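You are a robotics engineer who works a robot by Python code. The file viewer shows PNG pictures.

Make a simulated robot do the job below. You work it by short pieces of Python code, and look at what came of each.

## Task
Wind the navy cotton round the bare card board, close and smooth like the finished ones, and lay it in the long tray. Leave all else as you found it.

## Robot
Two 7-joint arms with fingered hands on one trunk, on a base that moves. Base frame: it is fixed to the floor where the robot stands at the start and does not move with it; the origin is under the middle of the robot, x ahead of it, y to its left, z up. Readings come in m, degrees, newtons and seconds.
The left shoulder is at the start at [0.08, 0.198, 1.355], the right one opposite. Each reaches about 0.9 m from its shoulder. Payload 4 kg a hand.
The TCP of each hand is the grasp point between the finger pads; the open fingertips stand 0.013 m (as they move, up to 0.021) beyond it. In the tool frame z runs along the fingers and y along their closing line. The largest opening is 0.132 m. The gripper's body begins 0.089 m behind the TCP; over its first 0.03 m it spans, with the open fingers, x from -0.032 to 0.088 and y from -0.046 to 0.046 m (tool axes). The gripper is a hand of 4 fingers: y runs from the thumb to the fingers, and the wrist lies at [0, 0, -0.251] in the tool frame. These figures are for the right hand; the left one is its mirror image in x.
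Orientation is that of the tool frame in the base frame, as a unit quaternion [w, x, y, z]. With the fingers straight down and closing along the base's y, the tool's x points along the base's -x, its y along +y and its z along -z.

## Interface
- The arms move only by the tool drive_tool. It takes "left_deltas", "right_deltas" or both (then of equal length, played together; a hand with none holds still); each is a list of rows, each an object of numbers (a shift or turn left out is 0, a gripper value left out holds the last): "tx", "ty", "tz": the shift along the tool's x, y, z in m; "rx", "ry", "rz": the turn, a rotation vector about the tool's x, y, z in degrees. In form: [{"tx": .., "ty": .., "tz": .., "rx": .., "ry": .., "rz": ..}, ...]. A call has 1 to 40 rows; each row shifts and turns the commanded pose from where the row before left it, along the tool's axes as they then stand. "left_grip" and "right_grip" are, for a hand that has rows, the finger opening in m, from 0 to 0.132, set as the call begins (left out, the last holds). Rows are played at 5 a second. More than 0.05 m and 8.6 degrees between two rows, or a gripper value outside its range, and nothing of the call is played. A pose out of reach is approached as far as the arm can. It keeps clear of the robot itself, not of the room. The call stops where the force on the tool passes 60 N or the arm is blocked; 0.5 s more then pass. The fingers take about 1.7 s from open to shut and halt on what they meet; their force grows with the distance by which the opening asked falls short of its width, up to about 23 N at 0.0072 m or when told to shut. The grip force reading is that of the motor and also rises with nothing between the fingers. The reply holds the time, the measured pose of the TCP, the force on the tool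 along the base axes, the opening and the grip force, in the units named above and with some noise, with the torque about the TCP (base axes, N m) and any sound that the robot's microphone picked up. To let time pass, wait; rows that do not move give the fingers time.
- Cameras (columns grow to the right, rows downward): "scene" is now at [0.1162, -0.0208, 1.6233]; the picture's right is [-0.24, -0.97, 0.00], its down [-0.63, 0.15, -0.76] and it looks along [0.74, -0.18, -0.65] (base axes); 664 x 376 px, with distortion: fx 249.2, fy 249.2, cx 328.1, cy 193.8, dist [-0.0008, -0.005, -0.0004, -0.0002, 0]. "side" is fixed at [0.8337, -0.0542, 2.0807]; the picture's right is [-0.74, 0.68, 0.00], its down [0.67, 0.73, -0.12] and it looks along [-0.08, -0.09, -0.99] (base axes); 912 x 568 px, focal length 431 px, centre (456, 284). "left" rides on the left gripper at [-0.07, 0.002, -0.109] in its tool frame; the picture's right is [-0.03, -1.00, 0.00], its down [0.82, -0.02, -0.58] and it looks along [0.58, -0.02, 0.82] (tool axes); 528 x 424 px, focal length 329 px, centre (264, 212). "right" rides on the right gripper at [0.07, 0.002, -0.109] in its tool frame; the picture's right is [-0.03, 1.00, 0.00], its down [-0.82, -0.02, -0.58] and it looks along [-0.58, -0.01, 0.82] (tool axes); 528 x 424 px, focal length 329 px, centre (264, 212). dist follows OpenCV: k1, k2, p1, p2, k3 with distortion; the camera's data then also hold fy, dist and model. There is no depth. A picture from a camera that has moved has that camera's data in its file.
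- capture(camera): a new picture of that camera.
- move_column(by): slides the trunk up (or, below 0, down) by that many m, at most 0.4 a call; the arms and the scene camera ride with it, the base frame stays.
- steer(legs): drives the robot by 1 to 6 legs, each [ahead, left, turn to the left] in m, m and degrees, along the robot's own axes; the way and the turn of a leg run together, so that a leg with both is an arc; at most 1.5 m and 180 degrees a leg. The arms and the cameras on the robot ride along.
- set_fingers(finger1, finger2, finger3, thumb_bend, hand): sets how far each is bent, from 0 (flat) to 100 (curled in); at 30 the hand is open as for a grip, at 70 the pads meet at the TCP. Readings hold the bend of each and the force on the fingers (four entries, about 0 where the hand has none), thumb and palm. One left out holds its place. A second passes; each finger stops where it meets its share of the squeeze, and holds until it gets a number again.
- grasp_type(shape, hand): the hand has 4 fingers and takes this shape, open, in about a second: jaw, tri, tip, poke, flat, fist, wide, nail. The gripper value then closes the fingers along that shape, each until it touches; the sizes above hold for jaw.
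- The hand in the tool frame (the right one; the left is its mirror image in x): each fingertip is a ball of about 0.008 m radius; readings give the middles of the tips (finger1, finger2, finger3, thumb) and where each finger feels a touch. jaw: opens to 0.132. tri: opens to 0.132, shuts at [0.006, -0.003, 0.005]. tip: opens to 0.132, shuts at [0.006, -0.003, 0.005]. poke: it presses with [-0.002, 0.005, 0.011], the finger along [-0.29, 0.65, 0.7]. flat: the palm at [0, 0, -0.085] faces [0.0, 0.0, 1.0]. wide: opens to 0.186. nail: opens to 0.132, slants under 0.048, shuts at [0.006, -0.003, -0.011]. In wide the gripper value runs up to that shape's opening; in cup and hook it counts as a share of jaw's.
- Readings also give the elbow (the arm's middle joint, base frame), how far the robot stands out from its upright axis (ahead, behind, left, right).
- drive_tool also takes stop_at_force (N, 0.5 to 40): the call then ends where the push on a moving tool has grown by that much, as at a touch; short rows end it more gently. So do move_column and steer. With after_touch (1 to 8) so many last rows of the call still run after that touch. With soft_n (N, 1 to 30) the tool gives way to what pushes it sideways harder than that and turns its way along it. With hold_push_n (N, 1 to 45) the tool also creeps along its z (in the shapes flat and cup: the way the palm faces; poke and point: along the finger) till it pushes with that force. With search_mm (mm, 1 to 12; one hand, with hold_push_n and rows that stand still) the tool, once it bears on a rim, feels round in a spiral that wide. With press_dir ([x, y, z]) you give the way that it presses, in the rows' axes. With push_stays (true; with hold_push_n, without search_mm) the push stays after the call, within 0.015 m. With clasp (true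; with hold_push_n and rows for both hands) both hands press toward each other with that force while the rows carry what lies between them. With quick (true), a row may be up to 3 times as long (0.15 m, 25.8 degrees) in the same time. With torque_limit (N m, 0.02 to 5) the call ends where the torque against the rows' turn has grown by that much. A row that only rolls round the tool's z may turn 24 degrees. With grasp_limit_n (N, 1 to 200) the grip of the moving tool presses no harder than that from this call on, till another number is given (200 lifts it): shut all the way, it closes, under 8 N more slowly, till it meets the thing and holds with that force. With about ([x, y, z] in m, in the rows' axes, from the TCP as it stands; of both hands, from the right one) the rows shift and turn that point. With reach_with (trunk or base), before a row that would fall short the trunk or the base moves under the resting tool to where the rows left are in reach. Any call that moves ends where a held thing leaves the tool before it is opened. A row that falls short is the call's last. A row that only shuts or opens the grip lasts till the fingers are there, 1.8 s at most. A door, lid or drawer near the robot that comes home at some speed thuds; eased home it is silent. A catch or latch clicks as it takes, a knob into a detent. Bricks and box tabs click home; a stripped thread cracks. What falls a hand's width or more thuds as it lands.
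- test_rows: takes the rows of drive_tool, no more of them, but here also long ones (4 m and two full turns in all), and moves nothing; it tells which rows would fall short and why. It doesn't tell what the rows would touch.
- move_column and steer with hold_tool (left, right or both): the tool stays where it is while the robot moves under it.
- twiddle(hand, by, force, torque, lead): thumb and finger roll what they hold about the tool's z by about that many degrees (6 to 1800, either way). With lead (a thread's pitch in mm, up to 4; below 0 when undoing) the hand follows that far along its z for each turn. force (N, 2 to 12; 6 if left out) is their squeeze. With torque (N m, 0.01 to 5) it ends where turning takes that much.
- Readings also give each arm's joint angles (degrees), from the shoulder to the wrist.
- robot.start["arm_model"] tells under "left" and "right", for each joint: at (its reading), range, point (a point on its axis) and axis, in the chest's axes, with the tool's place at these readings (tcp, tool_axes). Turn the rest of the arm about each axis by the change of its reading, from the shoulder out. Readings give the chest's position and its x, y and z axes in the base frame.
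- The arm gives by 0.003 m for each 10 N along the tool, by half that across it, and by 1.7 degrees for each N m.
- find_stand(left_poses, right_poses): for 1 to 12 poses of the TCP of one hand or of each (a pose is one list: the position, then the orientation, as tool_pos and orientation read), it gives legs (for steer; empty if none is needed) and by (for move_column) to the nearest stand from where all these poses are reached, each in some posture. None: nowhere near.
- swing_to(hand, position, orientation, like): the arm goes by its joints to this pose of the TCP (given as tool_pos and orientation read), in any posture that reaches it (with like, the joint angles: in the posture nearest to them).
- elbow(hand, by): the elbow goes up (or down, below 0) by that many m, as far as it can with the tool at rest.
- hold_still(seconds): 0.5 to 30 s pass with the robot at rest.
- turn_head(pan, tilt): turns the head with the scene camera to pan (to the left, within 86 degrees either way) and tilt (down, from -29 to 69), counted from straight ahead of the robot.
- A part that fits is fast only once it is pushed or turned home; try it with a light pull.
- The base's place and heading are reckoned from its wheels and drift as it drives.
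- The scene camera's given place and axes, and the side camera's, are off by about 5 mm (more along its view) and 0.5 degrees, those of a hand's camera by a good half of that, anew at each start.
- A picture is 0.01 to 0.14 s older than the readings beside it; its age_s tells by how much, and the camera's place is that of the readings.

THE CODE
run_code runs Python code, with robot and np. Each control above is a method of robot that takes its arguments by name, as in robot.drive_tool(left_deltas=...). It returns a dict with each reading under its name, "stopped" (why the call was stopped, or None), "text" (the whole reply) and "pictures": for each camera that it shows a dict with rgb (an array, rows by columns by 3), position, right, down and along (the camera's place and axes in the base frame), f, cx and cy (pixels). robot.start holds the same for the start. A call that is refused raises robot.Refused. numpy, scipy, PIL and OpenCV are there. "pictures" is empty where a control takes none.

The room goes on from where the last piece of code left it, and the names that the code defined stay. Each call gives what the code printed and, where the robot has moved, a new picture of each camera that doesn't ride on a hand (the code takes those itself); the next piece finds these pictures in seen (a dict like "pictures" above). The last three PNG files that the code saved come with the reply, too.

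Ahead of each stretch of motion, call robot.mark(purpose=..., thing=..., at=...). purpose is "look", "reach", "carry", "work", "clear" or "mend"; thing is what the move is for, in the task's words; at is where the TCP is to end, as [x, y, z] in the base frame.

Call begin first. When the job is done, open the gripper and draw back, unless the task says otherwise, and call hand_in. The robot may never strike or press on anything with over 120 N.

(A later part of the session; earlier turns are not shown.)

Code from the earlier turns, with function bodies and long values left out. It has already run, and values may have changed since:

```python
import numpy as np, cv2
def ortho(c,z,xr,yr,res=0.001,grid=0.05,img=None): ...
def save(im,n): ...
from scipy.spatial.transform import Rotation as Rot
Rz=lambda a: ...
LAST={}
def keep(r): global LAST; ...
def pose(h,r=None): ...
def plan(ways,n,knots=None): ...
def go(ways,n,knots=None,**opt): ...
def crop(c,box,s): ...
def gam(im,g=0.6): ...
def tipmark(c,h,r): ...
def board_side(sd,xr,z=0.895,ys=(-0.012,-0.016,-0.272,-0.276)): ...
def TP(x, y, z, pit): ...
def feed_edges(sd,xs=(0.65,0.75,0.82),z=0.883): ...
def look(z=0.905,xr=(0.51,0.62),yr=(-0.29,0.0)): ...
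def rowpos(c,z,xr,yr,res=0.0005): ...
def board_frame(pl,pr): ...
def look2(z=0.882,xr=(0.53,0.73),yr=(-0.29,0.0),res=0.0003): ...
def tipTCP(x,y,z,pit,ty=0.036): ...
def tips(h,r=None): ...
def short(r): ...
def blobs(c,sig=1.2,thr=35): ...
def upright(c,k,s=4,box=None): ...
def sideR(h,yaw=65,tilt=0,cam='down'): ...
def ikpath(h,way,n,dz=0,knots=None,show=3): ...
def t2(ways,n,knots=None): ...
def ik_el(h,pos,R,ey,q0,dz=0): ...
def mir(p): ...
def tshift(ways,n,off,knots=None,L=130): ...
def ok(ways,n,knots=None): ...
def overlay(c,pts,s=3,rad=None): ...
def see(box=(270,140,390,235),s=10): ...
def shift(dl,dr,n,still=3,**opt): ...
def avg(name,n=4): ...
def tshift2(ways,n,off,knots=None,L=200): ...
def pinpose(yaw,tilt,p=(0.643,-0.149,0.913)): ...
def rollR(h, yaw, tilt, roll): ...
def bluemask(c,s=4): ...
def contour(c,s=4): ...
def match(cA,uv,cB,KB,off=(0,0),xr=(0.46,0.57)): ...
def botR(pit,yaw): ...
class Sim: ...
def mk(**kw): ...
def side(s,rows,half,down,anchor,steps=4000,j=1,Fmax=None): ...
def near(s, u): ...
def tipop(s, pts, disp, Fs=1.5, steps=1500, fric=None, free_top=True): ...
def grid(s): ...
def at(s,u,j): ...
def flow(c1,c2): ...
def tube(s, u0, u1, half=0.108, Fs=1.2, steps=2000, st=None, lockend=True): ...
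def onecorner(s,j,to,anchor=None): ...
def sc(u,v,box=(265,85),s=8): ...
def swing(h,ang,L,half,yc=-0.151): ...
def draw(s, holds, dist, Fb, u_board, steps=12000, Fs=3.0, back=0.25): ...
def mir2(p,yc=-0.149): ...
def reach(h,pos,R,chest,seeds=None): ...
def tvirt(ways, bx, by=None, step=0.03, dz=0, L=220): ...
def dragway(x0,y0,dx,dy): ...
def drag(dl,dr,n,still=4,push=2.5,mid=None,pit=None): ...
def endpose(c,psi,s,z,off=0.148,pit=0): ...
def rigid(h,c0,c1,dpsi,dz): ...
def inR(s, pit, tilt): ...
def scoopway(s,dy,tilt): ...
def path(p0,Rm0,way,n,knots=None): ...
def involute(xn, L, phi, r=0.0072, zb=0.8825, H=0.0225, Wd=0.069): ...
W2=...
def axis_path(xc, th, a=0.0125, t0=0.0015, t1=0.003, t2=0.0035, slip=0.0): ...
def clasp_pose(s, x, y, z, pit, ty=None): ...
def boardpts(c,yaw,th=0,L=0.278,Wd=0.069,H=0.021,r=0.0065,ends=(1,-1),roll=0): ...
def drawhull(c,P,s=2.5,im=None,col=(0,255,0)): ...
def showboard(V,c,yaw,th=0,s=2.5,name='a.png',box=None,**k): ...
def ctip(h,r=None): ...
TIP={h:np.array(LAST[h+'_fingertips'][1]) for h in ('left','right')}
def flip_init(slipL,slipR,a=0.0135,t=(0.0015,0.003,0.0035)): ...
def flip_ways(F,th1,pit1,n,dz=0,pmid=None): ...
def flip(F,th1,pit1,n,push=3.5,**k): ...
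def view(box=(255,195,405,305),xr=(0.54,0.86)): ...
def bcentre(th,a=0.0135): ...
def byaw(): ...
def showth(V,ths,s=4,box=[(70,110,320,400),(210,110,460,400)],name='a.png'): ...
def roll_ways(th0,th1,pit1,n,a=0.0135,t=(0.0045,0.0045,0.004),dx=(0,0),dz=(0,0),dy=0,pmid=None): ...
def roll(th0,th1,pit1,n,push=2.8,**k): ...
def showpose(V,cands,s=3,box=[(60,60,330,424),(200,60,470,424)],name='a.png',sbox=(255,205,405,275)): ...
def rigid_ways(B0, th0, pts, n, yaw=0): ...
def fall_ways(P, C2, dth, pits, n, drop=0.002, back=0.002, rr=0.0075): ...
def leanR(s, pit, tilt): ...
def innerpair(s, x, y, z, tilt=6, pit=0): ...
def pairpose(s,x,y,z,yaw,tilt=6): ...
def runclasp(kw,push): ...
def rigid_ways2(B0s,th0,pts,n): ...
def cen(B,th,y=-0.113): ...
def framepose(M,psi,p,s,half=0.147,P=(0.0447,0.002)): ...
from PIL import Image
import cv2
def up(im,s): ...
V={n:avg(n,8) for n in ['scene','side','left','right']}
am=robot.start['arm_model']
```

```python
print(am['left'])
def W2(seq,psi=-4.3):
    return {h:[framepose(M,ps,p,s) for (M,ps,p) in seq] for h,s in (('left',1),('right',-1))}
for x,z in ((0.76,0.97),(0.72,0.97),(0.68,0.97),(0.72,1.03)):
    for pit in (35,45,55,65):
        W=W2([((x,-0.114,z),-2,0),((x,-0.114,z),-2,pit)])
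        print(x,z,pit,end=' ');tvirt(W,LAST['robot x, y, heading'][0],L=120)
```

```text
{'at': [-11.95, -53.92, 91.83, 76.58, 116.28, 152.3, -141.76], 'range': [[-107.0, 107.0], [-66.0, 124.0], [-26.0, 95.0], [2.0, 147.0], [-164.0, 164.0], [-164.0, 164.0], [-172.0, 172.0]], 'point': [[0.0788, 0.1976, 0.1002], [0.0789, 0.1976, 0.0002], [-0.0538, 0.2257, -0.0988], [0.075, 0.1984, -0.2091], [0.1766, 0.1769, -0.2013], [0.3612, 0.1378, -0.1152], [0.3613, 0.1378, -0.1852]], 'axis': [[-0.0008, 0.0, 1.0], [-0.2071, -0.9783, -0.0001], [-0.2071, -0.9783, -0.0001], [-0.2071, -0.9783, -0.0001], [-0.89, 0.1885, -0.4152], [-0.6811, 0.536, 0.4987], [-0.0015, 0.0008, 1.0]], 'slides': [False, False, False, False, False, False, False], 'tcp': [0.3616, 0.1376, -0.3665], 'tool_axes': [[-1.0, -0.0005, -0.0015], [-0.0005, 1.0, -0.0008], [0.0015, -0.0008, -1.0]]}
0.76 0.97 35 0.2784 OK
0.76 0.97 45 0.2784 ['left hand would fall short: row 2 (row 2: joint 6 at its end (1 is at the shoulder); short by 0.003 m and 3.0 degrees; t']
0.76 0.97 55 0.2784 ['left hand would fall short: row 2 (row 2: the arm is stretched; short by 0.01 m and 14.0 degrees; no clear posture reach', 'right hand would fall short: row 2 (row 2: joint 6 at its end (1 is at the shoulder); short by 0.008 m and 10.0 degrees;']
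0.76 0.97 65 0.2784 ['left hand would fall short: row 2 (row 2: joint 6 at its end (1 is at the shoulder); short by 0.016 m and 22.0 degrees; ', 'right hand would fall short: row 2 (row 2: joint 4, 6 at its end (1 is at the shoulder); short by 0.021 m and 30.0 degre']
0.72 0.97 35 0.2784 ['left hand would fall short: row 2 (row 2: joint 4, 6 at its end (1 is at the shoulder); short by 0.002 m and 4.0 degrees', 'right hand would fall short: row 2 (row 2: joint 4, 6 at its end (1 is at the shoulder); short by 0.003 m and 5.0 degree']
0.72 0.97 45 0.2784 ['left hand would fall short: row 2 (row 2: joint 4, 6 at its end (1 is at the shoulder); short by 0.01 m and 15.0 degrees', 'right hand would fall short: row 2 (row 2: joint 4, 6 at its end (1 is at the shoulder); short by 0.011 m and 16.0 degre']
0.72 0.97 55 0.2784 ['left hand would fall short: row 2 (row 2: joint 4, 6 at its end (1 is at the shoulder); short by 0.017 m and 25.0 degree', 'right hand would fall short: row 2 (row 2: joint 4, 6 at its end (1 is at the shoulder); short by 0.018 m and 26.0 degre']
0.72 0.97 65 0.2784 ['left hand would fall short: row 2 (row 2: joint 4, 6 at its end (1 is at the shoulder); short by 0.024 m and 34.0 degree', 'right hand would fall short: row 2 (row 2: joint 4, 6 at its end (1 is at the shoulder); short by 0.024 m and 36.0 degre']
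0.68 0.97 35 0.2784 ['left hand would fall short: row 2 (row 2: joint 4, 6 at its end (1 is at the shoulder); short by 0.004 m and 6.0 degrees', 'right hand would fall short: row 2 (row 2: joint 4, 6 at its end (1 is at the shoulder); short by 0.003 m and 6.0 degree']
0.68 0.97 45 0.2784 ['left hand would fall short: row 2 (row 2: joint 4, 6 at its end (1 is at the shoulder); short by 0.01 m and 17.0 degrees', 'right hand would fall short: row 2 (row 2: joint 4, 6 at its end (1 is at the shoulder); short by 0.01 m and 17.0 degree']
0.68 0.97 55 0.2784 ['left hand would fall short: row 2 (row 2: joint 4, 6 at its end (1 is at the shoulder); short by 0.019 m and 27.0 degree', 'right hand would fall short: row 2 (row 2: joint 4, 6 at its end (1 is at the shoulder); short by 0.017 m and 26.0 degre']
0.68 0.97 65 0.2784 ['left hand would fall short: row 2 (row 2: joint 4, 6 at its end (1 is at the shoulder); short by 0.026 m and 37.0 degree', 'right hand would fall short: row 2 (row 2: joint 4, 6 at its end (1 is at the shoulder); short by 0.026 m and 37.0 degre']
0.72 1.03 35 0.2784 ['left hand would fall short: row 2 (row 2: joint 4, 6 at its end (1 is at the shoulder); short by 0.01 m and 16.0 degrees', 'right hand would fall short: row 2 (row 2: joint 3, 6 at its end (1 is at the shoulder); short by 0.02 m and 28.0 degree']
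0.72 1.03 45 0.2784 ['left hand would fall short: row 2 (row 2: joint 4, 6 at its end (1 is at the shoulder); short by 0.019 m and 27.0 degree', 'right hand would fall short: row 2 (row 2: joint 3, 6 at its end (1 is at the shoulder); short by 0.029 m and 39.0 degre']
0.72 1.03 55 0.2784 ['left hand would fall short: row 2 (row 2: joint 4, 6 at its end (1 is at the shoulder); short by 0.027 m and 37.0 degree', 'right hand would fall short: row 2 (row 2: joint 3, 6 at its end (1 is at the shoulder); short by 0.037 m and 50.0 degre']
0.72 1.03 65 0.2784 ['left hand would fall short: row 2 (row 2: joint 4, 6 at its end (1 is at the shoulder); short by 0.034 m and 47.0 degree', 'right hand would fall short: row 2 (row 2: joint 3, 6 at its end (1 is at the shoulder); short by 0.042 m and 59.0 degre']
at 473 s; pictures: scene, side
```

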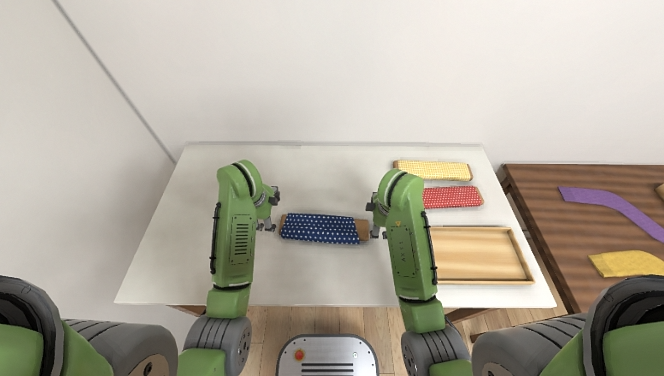

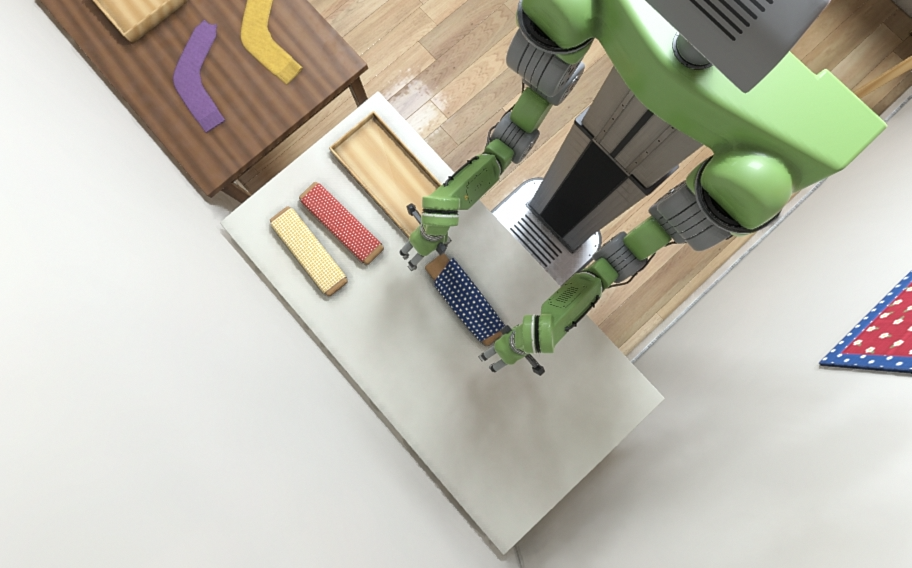

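```python
def W2(seq,half=0.147):
    return {h:[framepose(M,ps,p,s,half) for (M,ps,p) in seq] for h,s in (('left',1),('right',-1))}
bx=LAST['robot x, y, heading'][0]
seq=[((0.722,-0.1124,0.915),-4.3,-40),((0.724,-0.1124,0.8935),-4.3,-56),((0.735,-0.113,0.92),-4.3,-56),((0.76,-0.115,0.95),-4.3,-20),((0.785,-0.117,0.962),-4.3,10),((0.80,-0.118,0.962),-4.3,38),((0.79,-0.118,0.985),-2,0),((0.80,-0.118,1.0),-0.7,-47)]
tvirt(W2(seq),bx)
for b in (0.14,0.17,0.20,0.23):
    for by in (-0.42,-0.47,-0.511):
        x0=0.80+b-bx
        seq=[((x0,-0.118+by+0.12,1.0),-0.7,-47),((0.735,-0.511,0.985),-0.7,-47),((0.735,-0.511,0.95),-0.7,-47),((0.67,-0.511,0.932),-0.7,-47),((0.652,-0.511,0.8995),-0.7,-47),((0.652,-0.511,0.95),-0.7,-40)]
        print(by,end=' ');tvirt(W2(seq),b,by,L=150)
D=avg('side');save(ortho(D,0.0,(0.0,1.0),(-1.2,0.3),res=0.0012,grid=0.1),'a.png')
```

```text
0.2784 ['left hand would fall short: row 6 (row 6: the arm is stretched; short by 0.007 m and 7.0 degrees; another posture of the arm reaches the last pose; with reach_with the robot looks for a place from which the rows are in r']
-0.42 0.14 OK
-0.47 0.14 OK
-0.511 0.14 OK
-0.42 0.17 ['right hand would fall short: row 5 (row 5: joint 3, 5 at its end (1 is at the shoulder); short by 0.013 m and 1.0 degrees; another posture of the arm ']
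-0.47 0.17 OK
-0.511 0.17 OK
-0.42 0.2 ['right hand would fall short: row 5 (row 5: joint 3, 4, 5 at its end (1 is at the shoulder); short by 0.025 m and 1.0 degrees; another posture of the a']
-0.47 0.2 OK
-0.511 0.2 OK
-0.42 0.23 ['right hand would fall short: row 4, 5 (row 4: joint 4, 5 at its end (1 is at the shoulder); short by 0.012 m and 0.0 degrees; another posture of the a']
-0.47 0.23 OK
-0.511 0.23 OK
at 473 s; pictures: scene, side, a.png
```

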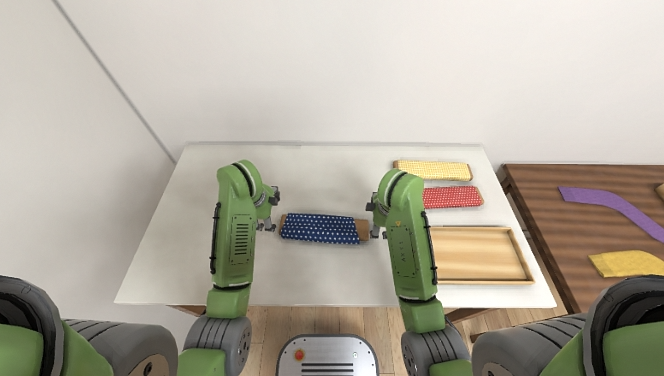

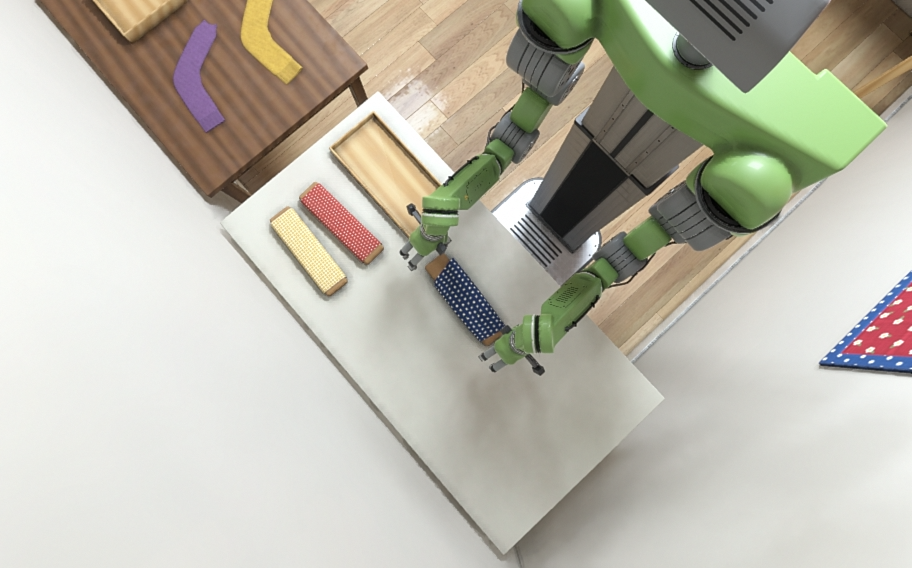

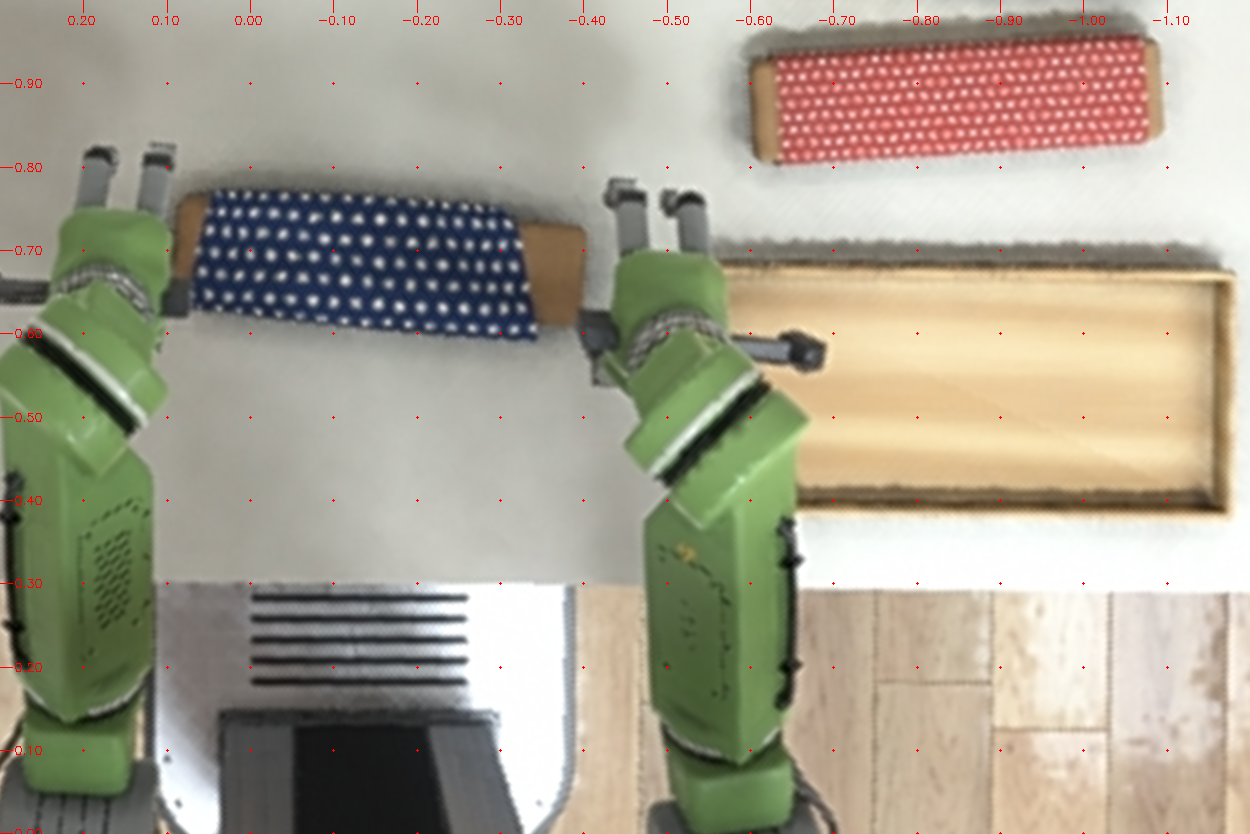

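```python
for x,z,p,ps in ((0.76,0.96,38,-3),(0.76,0.96,40,-3),(0.75,0.96,38,-3),(0.77,0.96,40,-3),(0.765,0.958,42,-2),(0.775,0.958,40,-1),(0.77,0.958,42,-1)):
    seq=[((0.722,-0.1124,0.915),-4.3,-40),((0.724,-0.1124,0.8935),-4.3,-56),((0.733,-0.113,0.92),-4.3,-56),((0.745,-0.114,0.95),-4,-20),((0.755,-0.114,z),ps,10),((x,-0.114,z),ps,p),((0.77,-0.114,0.985),-1,0),((0.80,-0.114,1.0),-0.7,-47)]
    print(x,z,p,end=' ');tvirt(W2(seq),bx,L=130)
```

```text
0.76 0.96 38 0.2784 OK
0.76 0.96 40 0.2784 OK
0.75 0.96 38 0.2784 OK
0.77 0.96 40 0.2784 OK
0.765 0.958 42 0.2784 ['left hand would fall short: row 6 (row 6: the arm is stretched; short by 0.002 m and 3.0 degrees; another posture of the arm reach']
0.775 0.958 40 0.2784 OK
0.77 0.958 42 0.2784 ['left hand would fall short: row 6 (row 6: the arm is stretched; short by 0.003 m and 3.0 degrees; another posture of the arm reach']
at 473 s; pictures: scene, side
```

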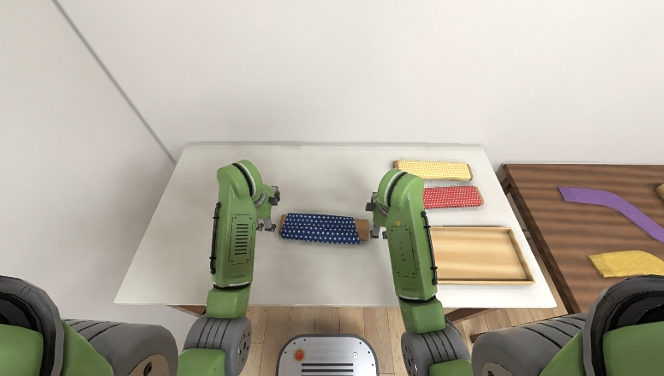

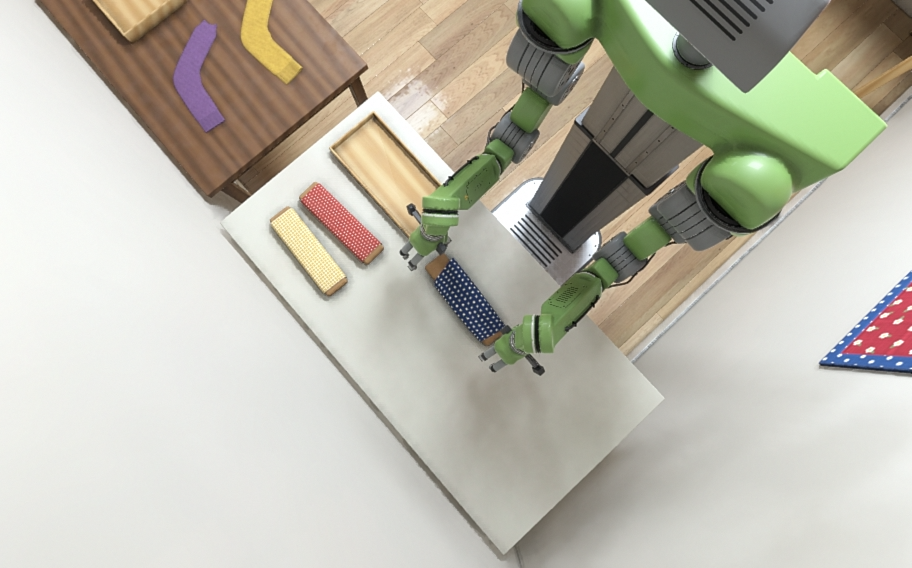

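```python
M0=(0.724,-0.1124,0.8945)
robot.mark(purpose='reach',thing='card board with the navy cotton',at=[float(v) for v in framepose(M0,-4.3,-56,-1,0.153)[0]])
for h in ('left','right'):
    r=keep(robot.set_fingers(finger1=78,hand=h));print(r[h+'_bend'],r[h+'_fingertips'])
W={h:[framepose((0.724,-0.1124,0.912),-4.3,-42,s,0.156),framepose(M0,-4.3,-56,s,0.153)] for h,s in (('left',1),('right',-1))}
if ok(W,10):
    r=go(W,10,stop_at_force=None) if False else go(W,10);short(r)
    print(np.round(ctip('left'),4),np.round(ctip('right'),4),r['left_bend'],r['right_bend'])
V=dict(l=avg('left',3),r=avg('right',3),s=avg('scene',3),d=avg('side',3))
showpose(V,[((0.745,-0.114,0.895),-4.3,0)],sbox=(255,195,405,275))
```

```text
[65.0, 49.0, 49.0, 49.0] [[-0.0173, 0.0193, 0.0018], [0.019, 0.0419, 0.0051], [0.0184, -0.0429, 0.0053], [-0.0189, -0.043, 0.0052]]
[67.0, 49.0, 49.0, 49.0] [[0.018, 0.0159, 0.0013], [-0.0182, 0.043, 0.0049], [-0.0182, -0.0429, 0.0057], [0.018, -0.0427, 0.0044]]
['left hand would fall short: row 9 (row 9: joint 5 at its end (1 is at the shoulder); short by 0.003 m and 2.0 degrees; another posture of the arm reaches the last pose; with reach_with the robot looks for a place from which the rows are in reach)']
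at 476 s; pictures: scene, side, a.png, c.png, b.png
```

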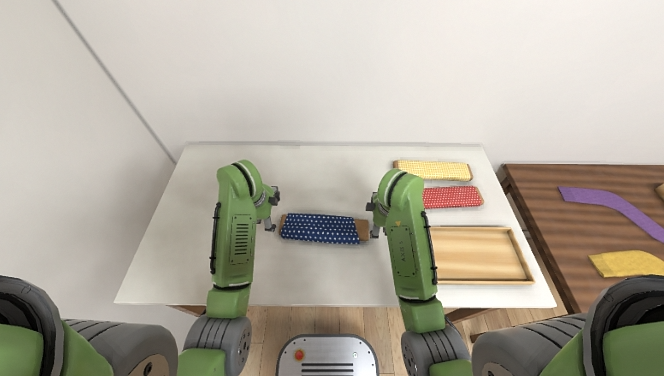

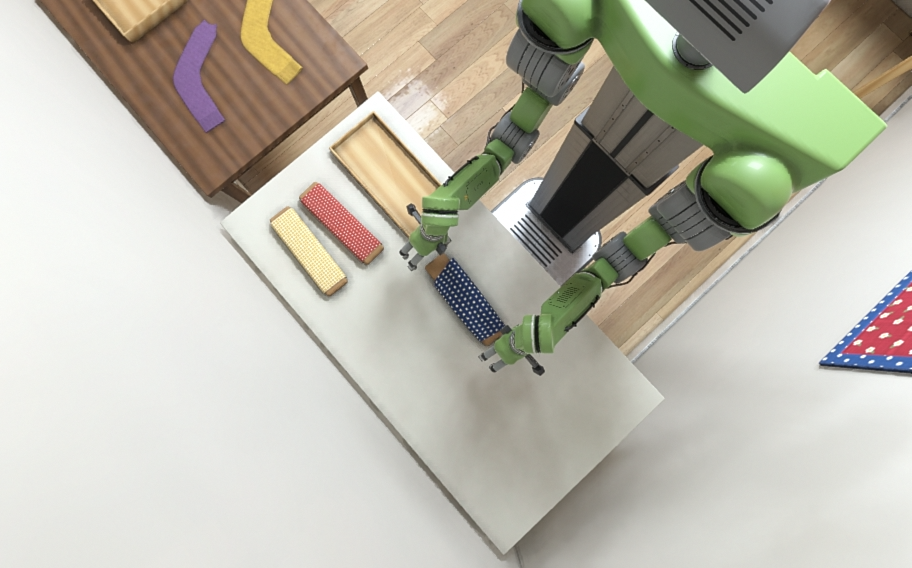

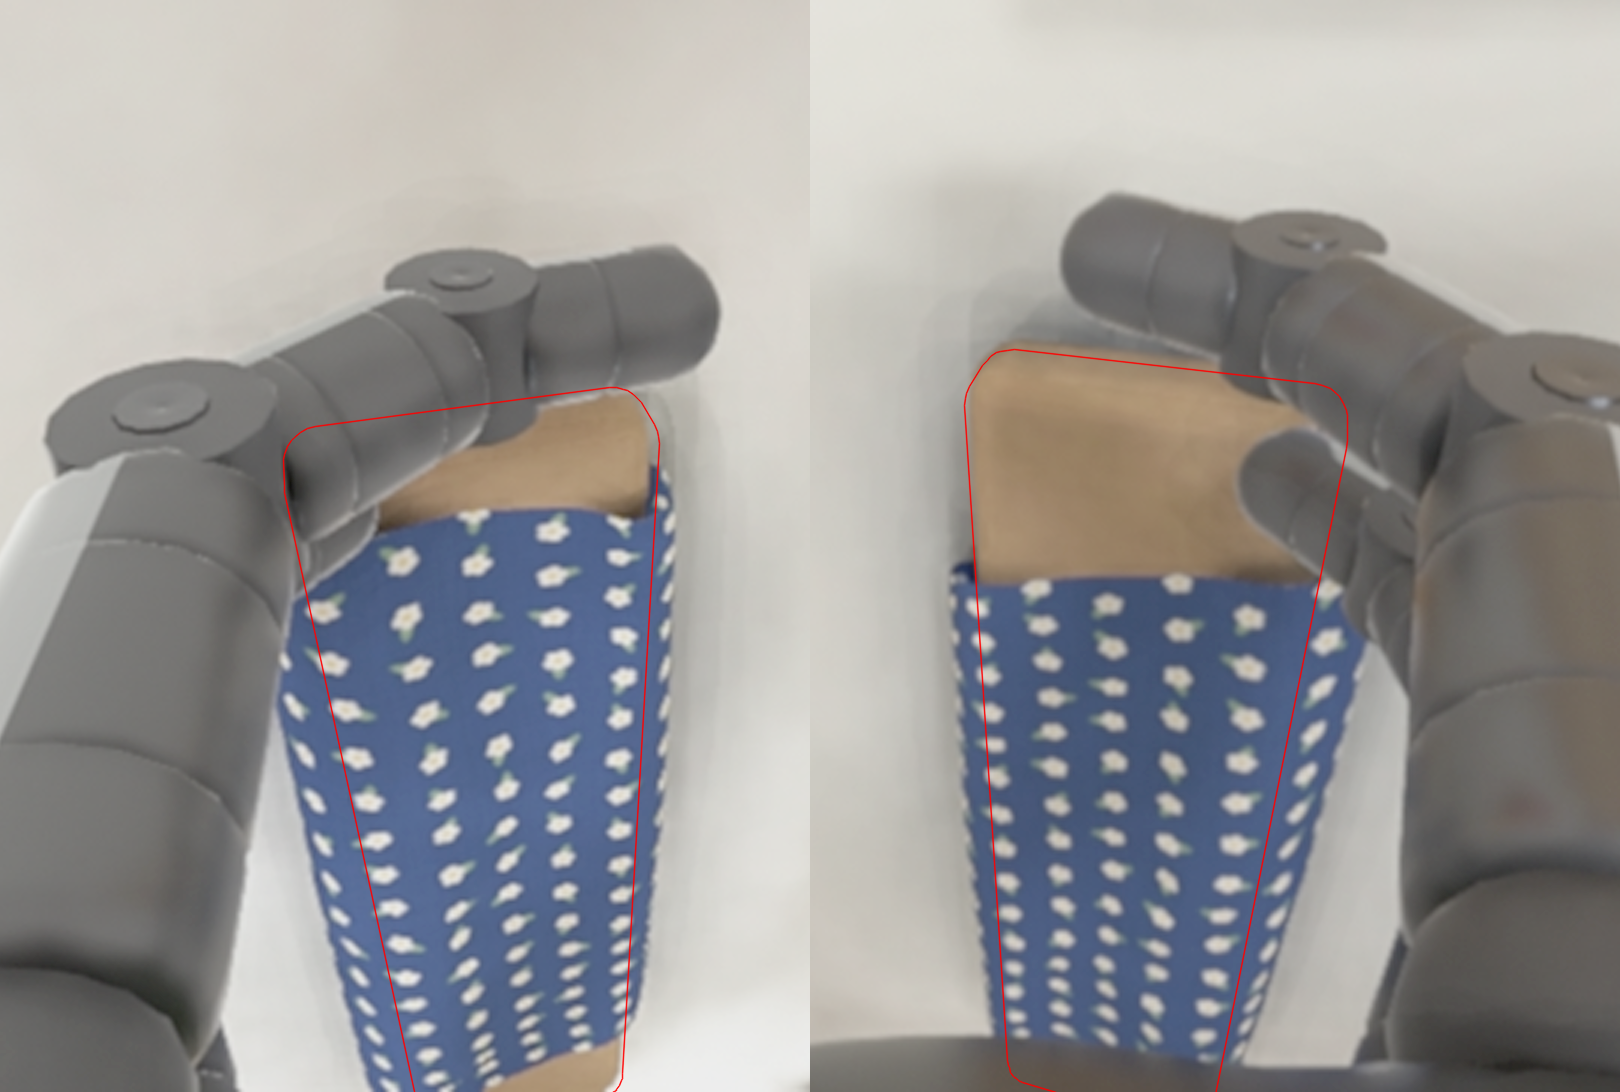

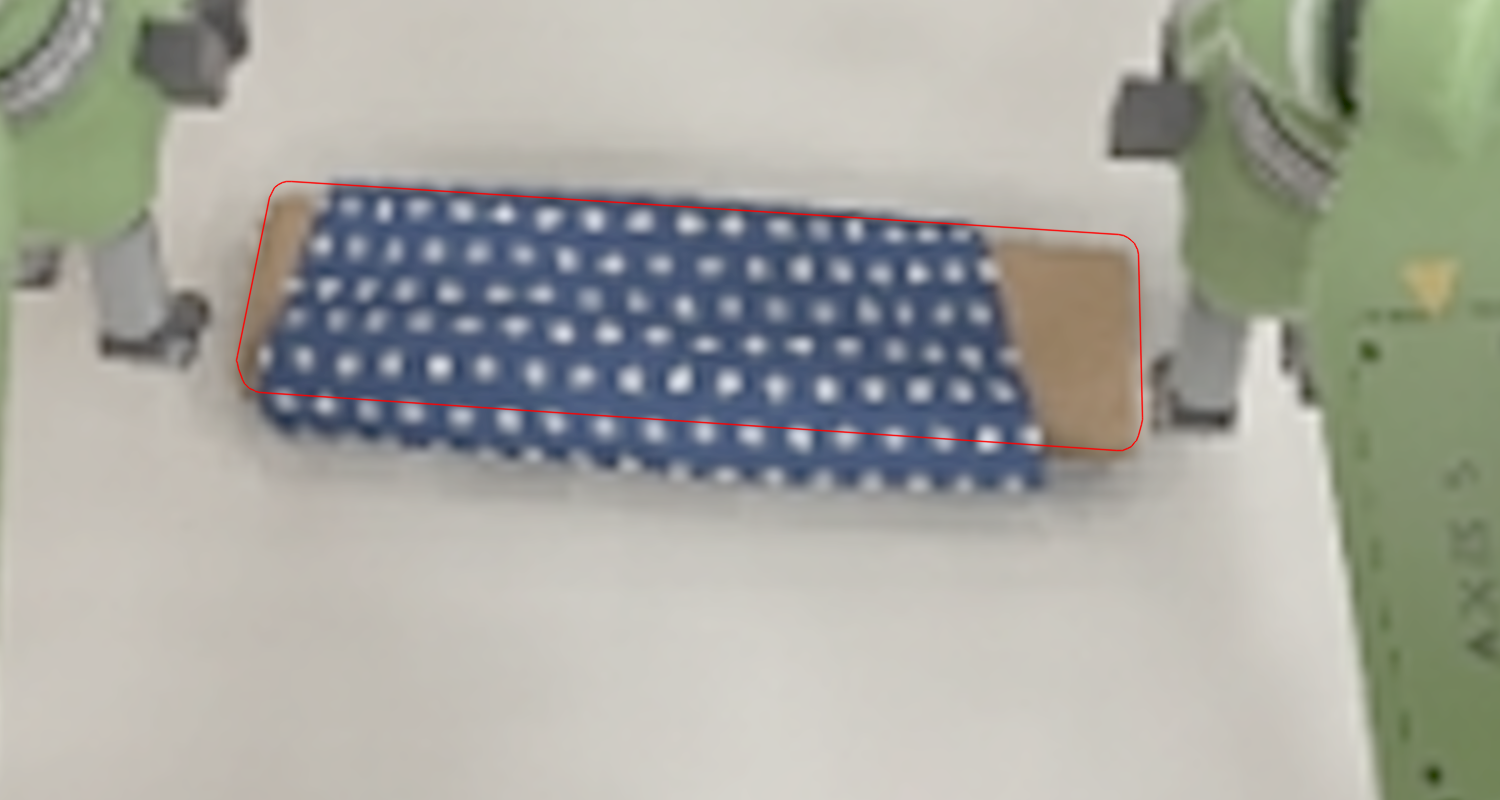

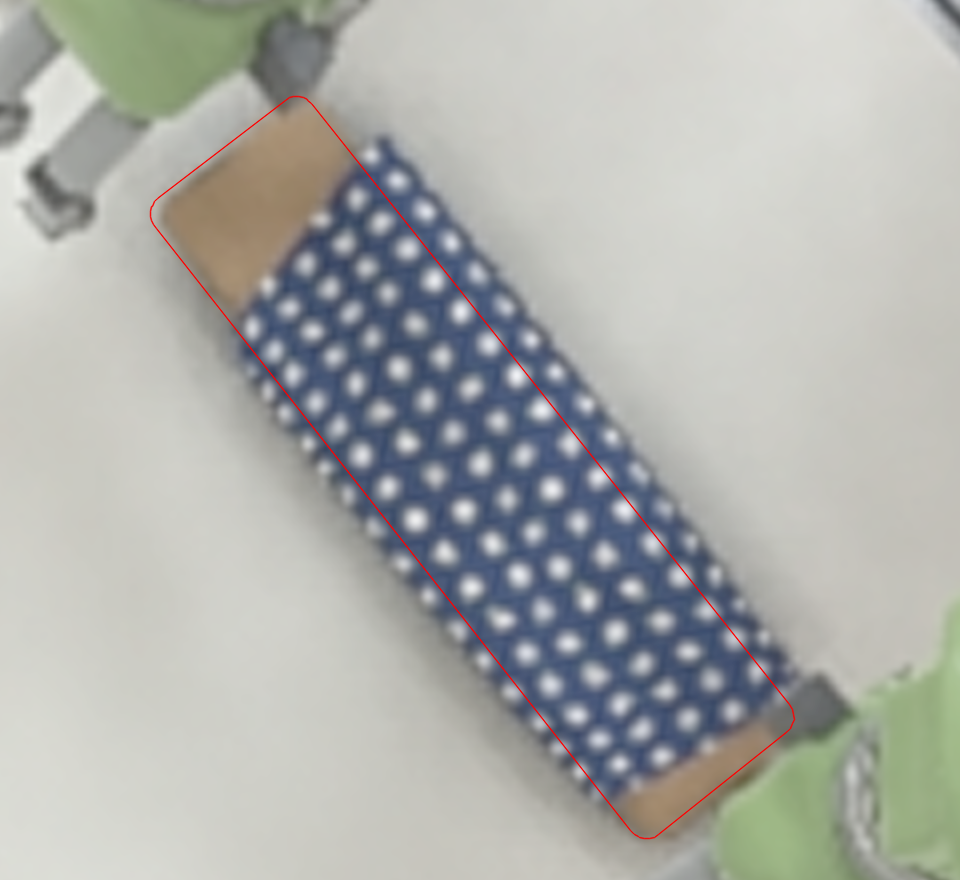

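```python
def fine(W,n):
    return {h:path(*pose(h),w,n) for h,w in W.items()}
for pit in (-56,-54,-52,-50):
    for n in (10,14):
        W={h:[framepose((0.724,-0.1124,0.912),-4.3,pit+14,s,0.156),framepose(M0,-4.3,pit,s,0.153)] for h,s in (('left',1),('right',-1))}
        print(pit,n,end=' ');tvirt(fine(W,n),bx,L=130)
for dz in (-0.04,0.04):
    W={h:[framepose((0.724,-0.1124,0.912),-4.3,-42,s,0.156),framepose(M0,-4.3,-56,s,0.153)] for h,s in (('left',1),('right',-1))}
    print('dz',dz,end=' ');tvirt(fine(W,10),bx,dz=dz,L=130)
W={h:[framepose((0.724,-0.1124,0.912),-4.3,-42,s,0.156),framepose(M0,-4.3,-56,s,0.153)] for h,s in (('left',1),('right',-1))}
print(robot.test_rows(**plan(W,10))['text'])
```

```text
-56 10 0.2784 ['left hand would fall short: row 9 (row 9: joint 5 at its end (1 is at the shoulder); short by 0.003 m and 2.0 degrees; another pos']
-56 14 0.2784 OK
-54 10 0.2784 OK
-54 14 0.2784 OK
-52 10 0.2784 OK
-52 14 0.2784 OK
-50 10 0.2784 OK
-50 14 0.2784 OK
dz -0.04 0.2784 ['left hand would fall short: row 8, 9 (row 8: joint 5 at its end (1 is at the shoulder); short by 0.005 m and 4.0 degrees; another ']
dz 0.04 0.2784 OK
left hand would fall short: row 9 (row 9: joint 5 at its end (1 is at the shoulder); short by 0.003 m and 2.0 degrees; another posture of the arm reaches the last pose; with reach_with the robot looks for a place from which the rows are in reach)
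left fingertips at the last pose, as now bent (base frame): [[0.761, 0.074, 0.938], [0.74, 0.04, 0.894], [0.788, 0.035, 0.965], [0.791, 0.072, 0.966]]
right fingertips at the last pose, as now bent (base frame): [[0.723, -0.302, 0.919], [0.714, -0.265, 0.895], [0.763, -0.27, 0.966], [0.759, -0.306, 0.966]]
at 476 s; pictures: scene, side
```

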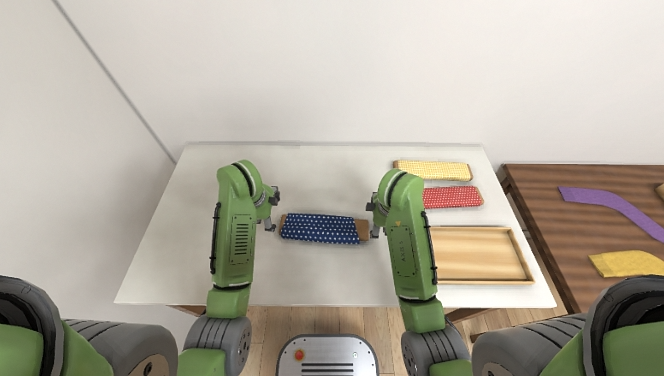

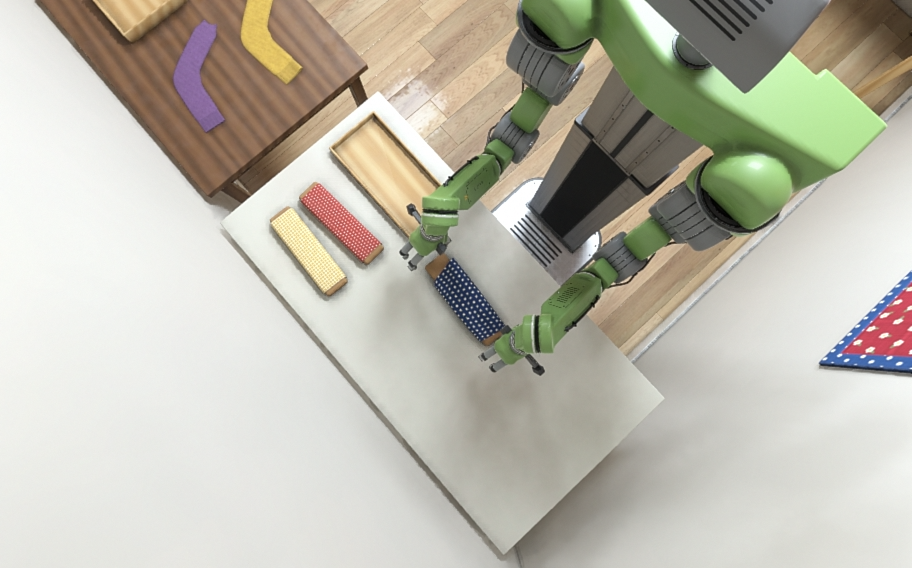

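```python
M0=(0.7235,-0.1124,0.8945);PS=-4.2;P0=-53
W={h:[framepose((0.7235,-0.1124,0.912),PS,P0+14,s,0.156),framepose(M0,PS,P0,s,0.1525)] for h,s in (('left',1),('right',-1))}
if ok(W,12):
    r=go(W,12);short(r)
    print(np.round(ctip('left'),4),np.round(ctip('right'),4),r['left_bend'],r['right_bend'],r['left_joint angles'],r['right_joint angles'])
V=dict(l=avg('left',3),r=avg('right',3),s=avg('scene',3),d=avg('side',3))
showpose(V,[((0.744,-0.114,0.895),-4.2,0)],sbox=(255,195,405,275))
```

```text
t 479.7 stop None []
   left [0.7611, 0.0537, 0.9318] F [-0.1, 0.9, 0.7] w 0.0241 ff [0.1, 0.0, 0.1, 0.0, 0.1, 0.1]
   right [0.7337, -0.2844, 0.9337] F [0.5, -0.3, 0.3] w 0.0245 ff [0.1, 0.0, 0.1, 0.0, 0.1, 0.0]
[0.7383 0.0369 0.8952] [ 0.7131 -0.264   0.8967] [78.0, 49.0, 49.0, 49.0] [78.0, 49.0, 49.0, 49.0] [-2.4, -35.7, 22.6, 118.1, 165.0, 61.3, -19.2] [-15.8, -41.7, 25.9, 118.9, 143.2, 62.9, 8.2]
at 480 s; pictures: scene, side, a.png, c.png, b.png
```

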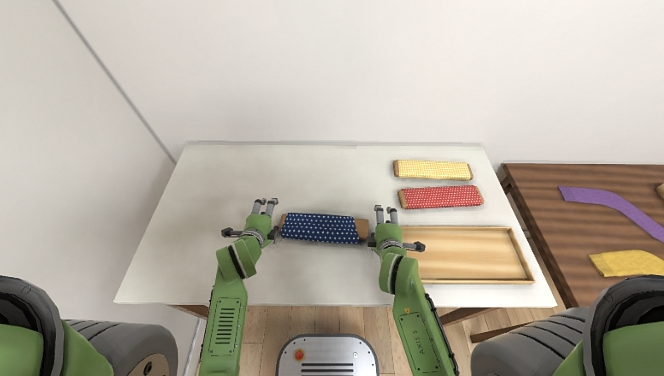

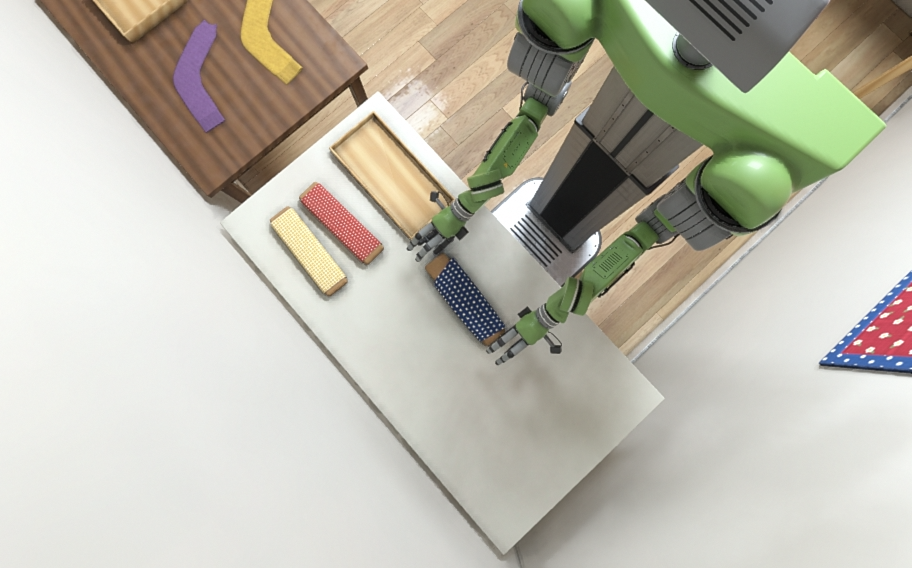

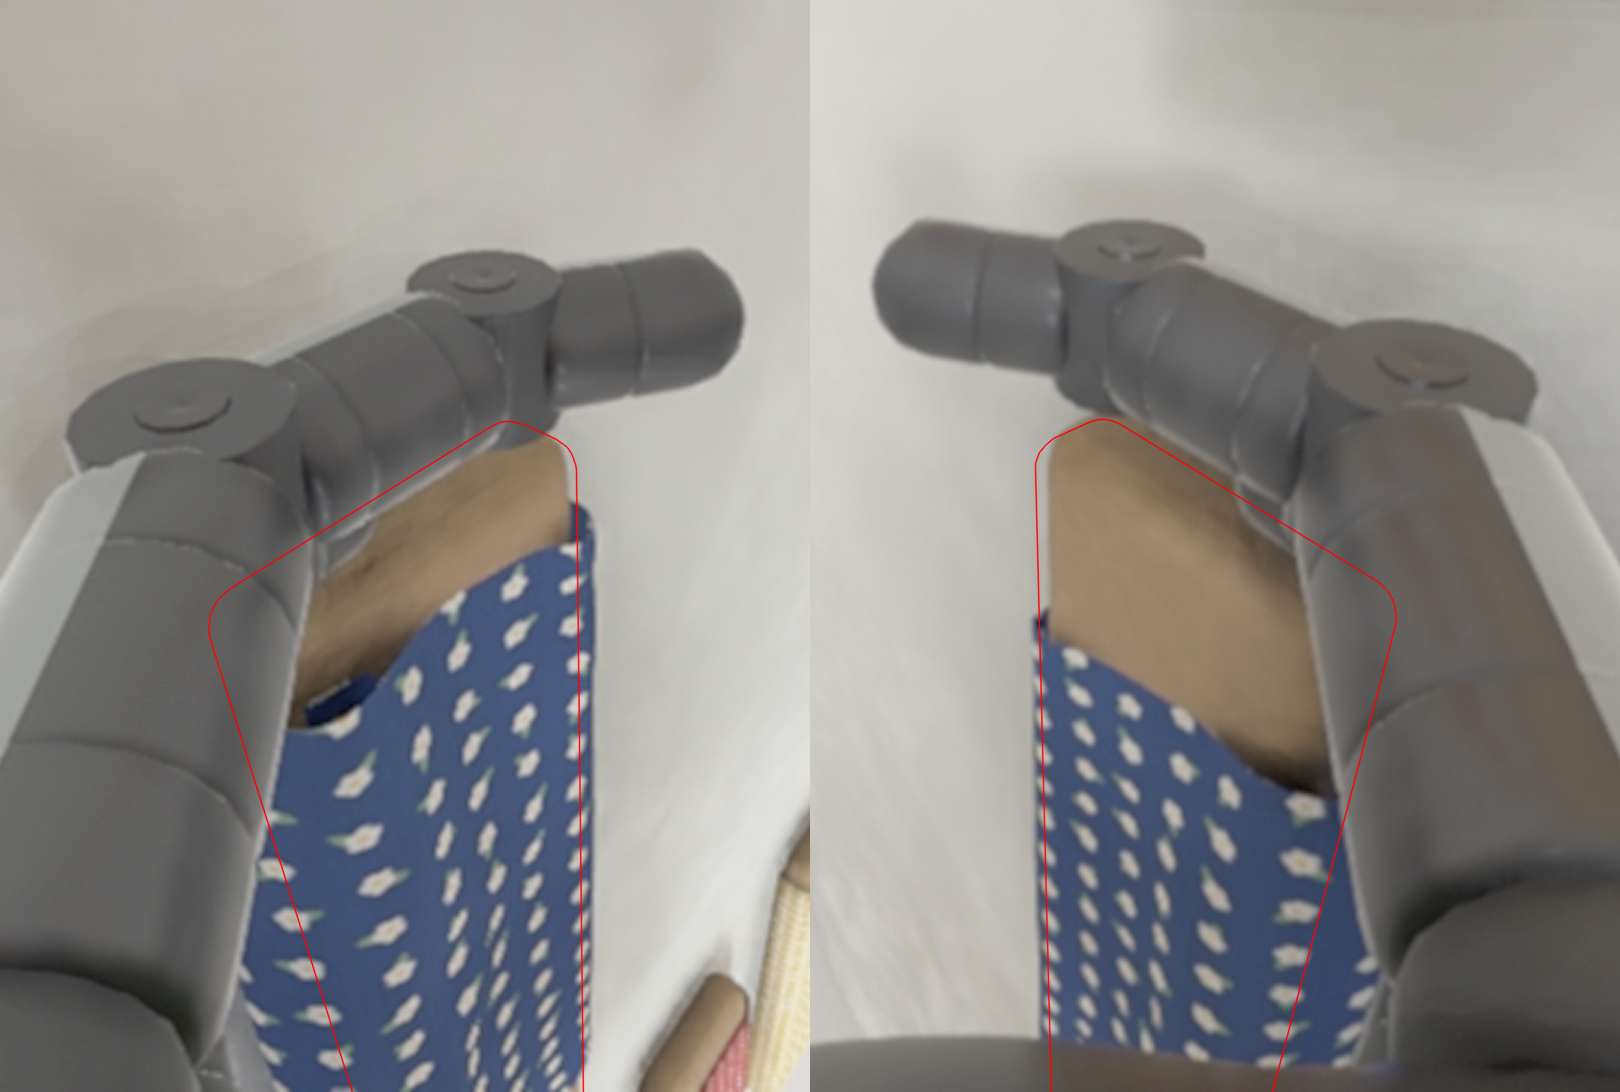

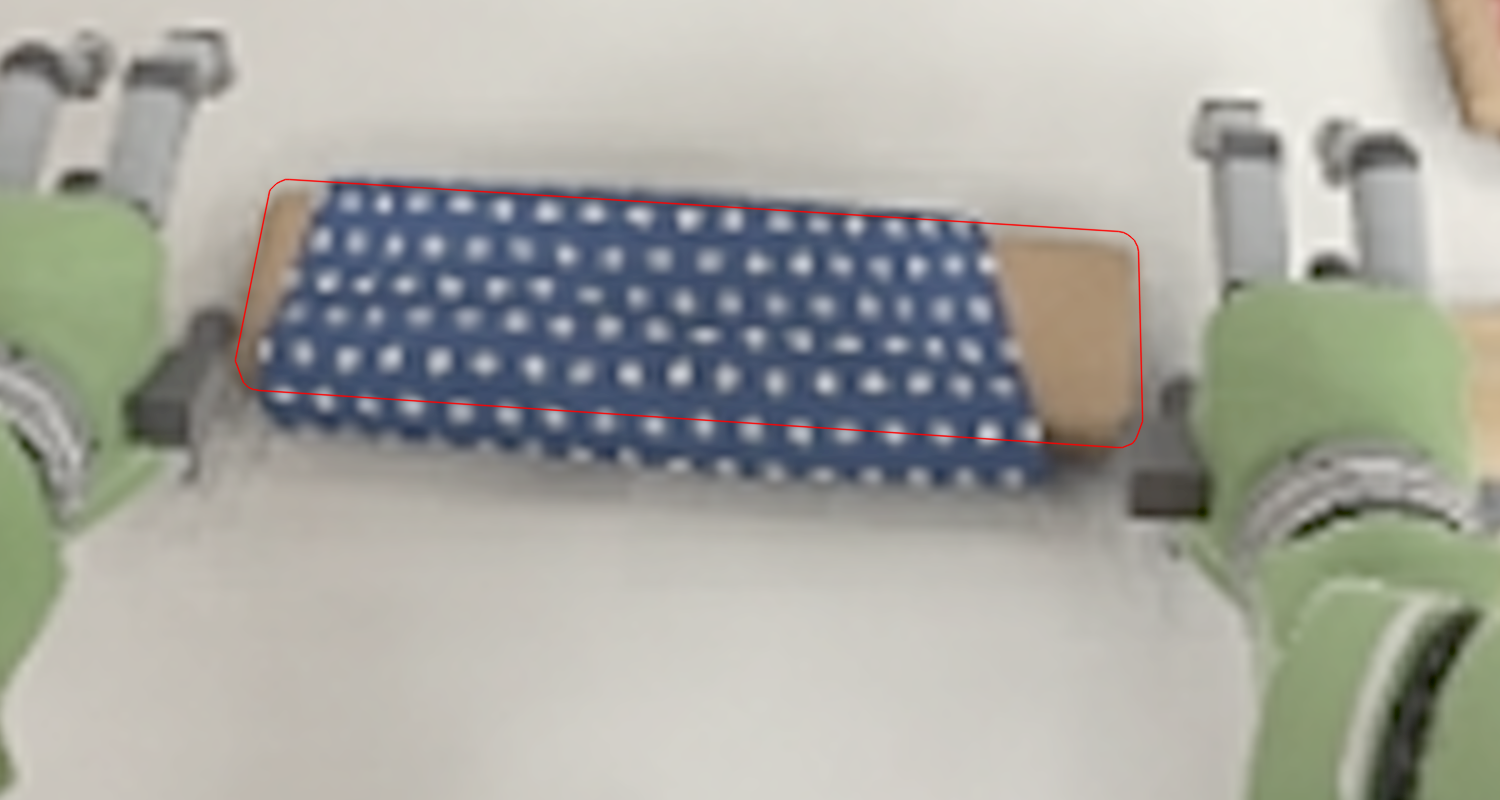

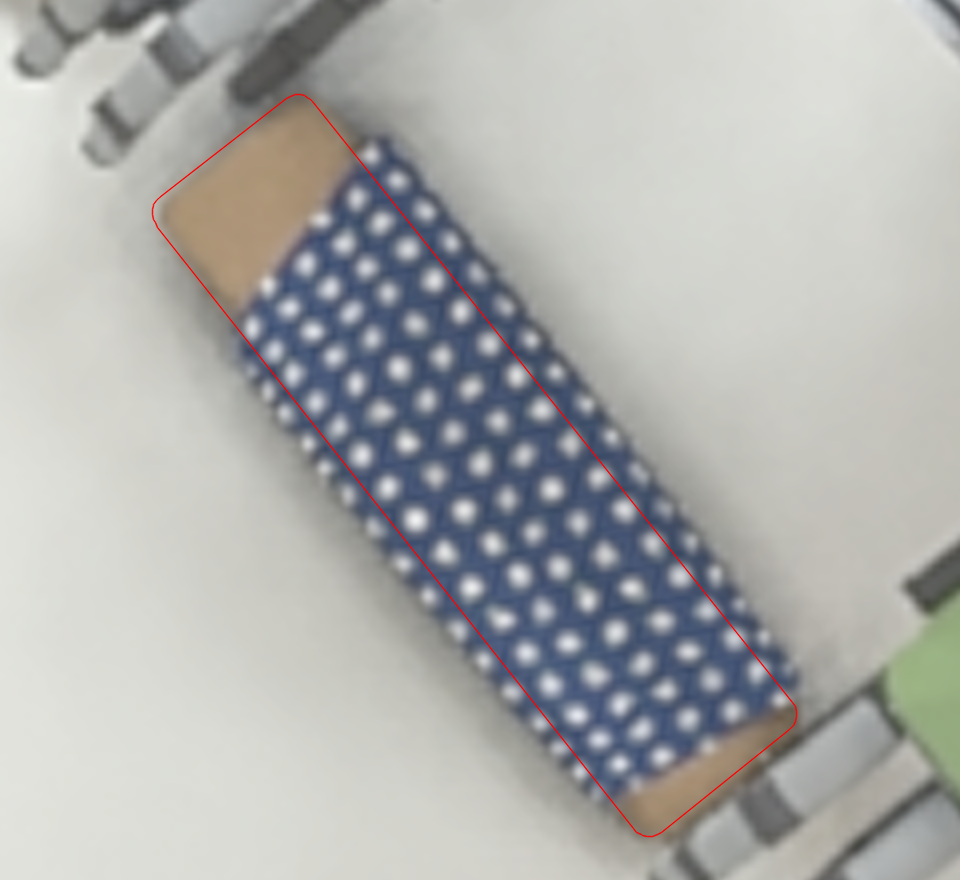

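```python
V=dict(l=avg('left',10),r=avg('right',10))
save(np.hstack([gam(crop(V['l'],(140,230,230,350),9),0.55),gam(crop(V['r'],(310,240,400,360),9),0.55)]),'a.png')
def backp(c,uv,z):
    d=np.array(c['along'])+np.array(c['right'])*(uv[0]-c['cx'])/c['f']+np.array(c['down'])*(uv[1]-c['cy'])/c['f']
    return np.array(c['position'])+d*(z-c['position'][2])/d[2]
def inb(p,C=(0.744,-0.114,0.894),ps=-4.2): return np.round(Rz(-ps)@(p-np.array(C))*1000,1)
for uv in ((162.5,296),(179,285),(185,288),(164,301)):
    print(uv,[inb(backp(V['l'],uv,z)) for z in (0.906,0.910,0.914)])
print(inb(np.array(V['l']['position'])),inb(np.array(V['r']['position'])))
print([inb(ctip(h)) for h in ('left','right')])
for h in ('left','right'):
    p,R=pose(h);print(np.degrees(Rot.from_matrix(R@framepose(M0,PS,P0,1)[1].T).as_rotvec()).round(2),inb(p+R@TIP[h]))
```

```text
(162.5, 296) [array([-31. , 127.2,  12. ]), array([-33.2, 132.1,  16. ]), array([-35.4, 137. ,  20. ])]
(179, 285) [array([-22.1, 126.3,  12. ]), array([-24.6, 131.2,  16. ]), array([-27.2, 136.2,  20. ])]
(185, 288) [array([-19.3, 121.9,  12. ]), array([-22., 127.,  16.]), array([-24.7, 132.1,  20. ])]
(164, 301) [array([-30.9, 123.8,  12. ]), array([-33.1, 128.9,  16. ]), array([-35.3, 133.9,  20. ])]
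[-80.5 238.5 103. ] [ -84.8 -240.1  101.1]
[array([-16.7, 150.1,   1.2]), array([ -19.8, -151.9,    2.7])]
[0.28 0.31 0.01] [-20.8 151.4   0.8]
[ 0.2   0.31 -0.21] [ -23.1 -151.6    3.2]
at 480 s; pictures: a.png
```

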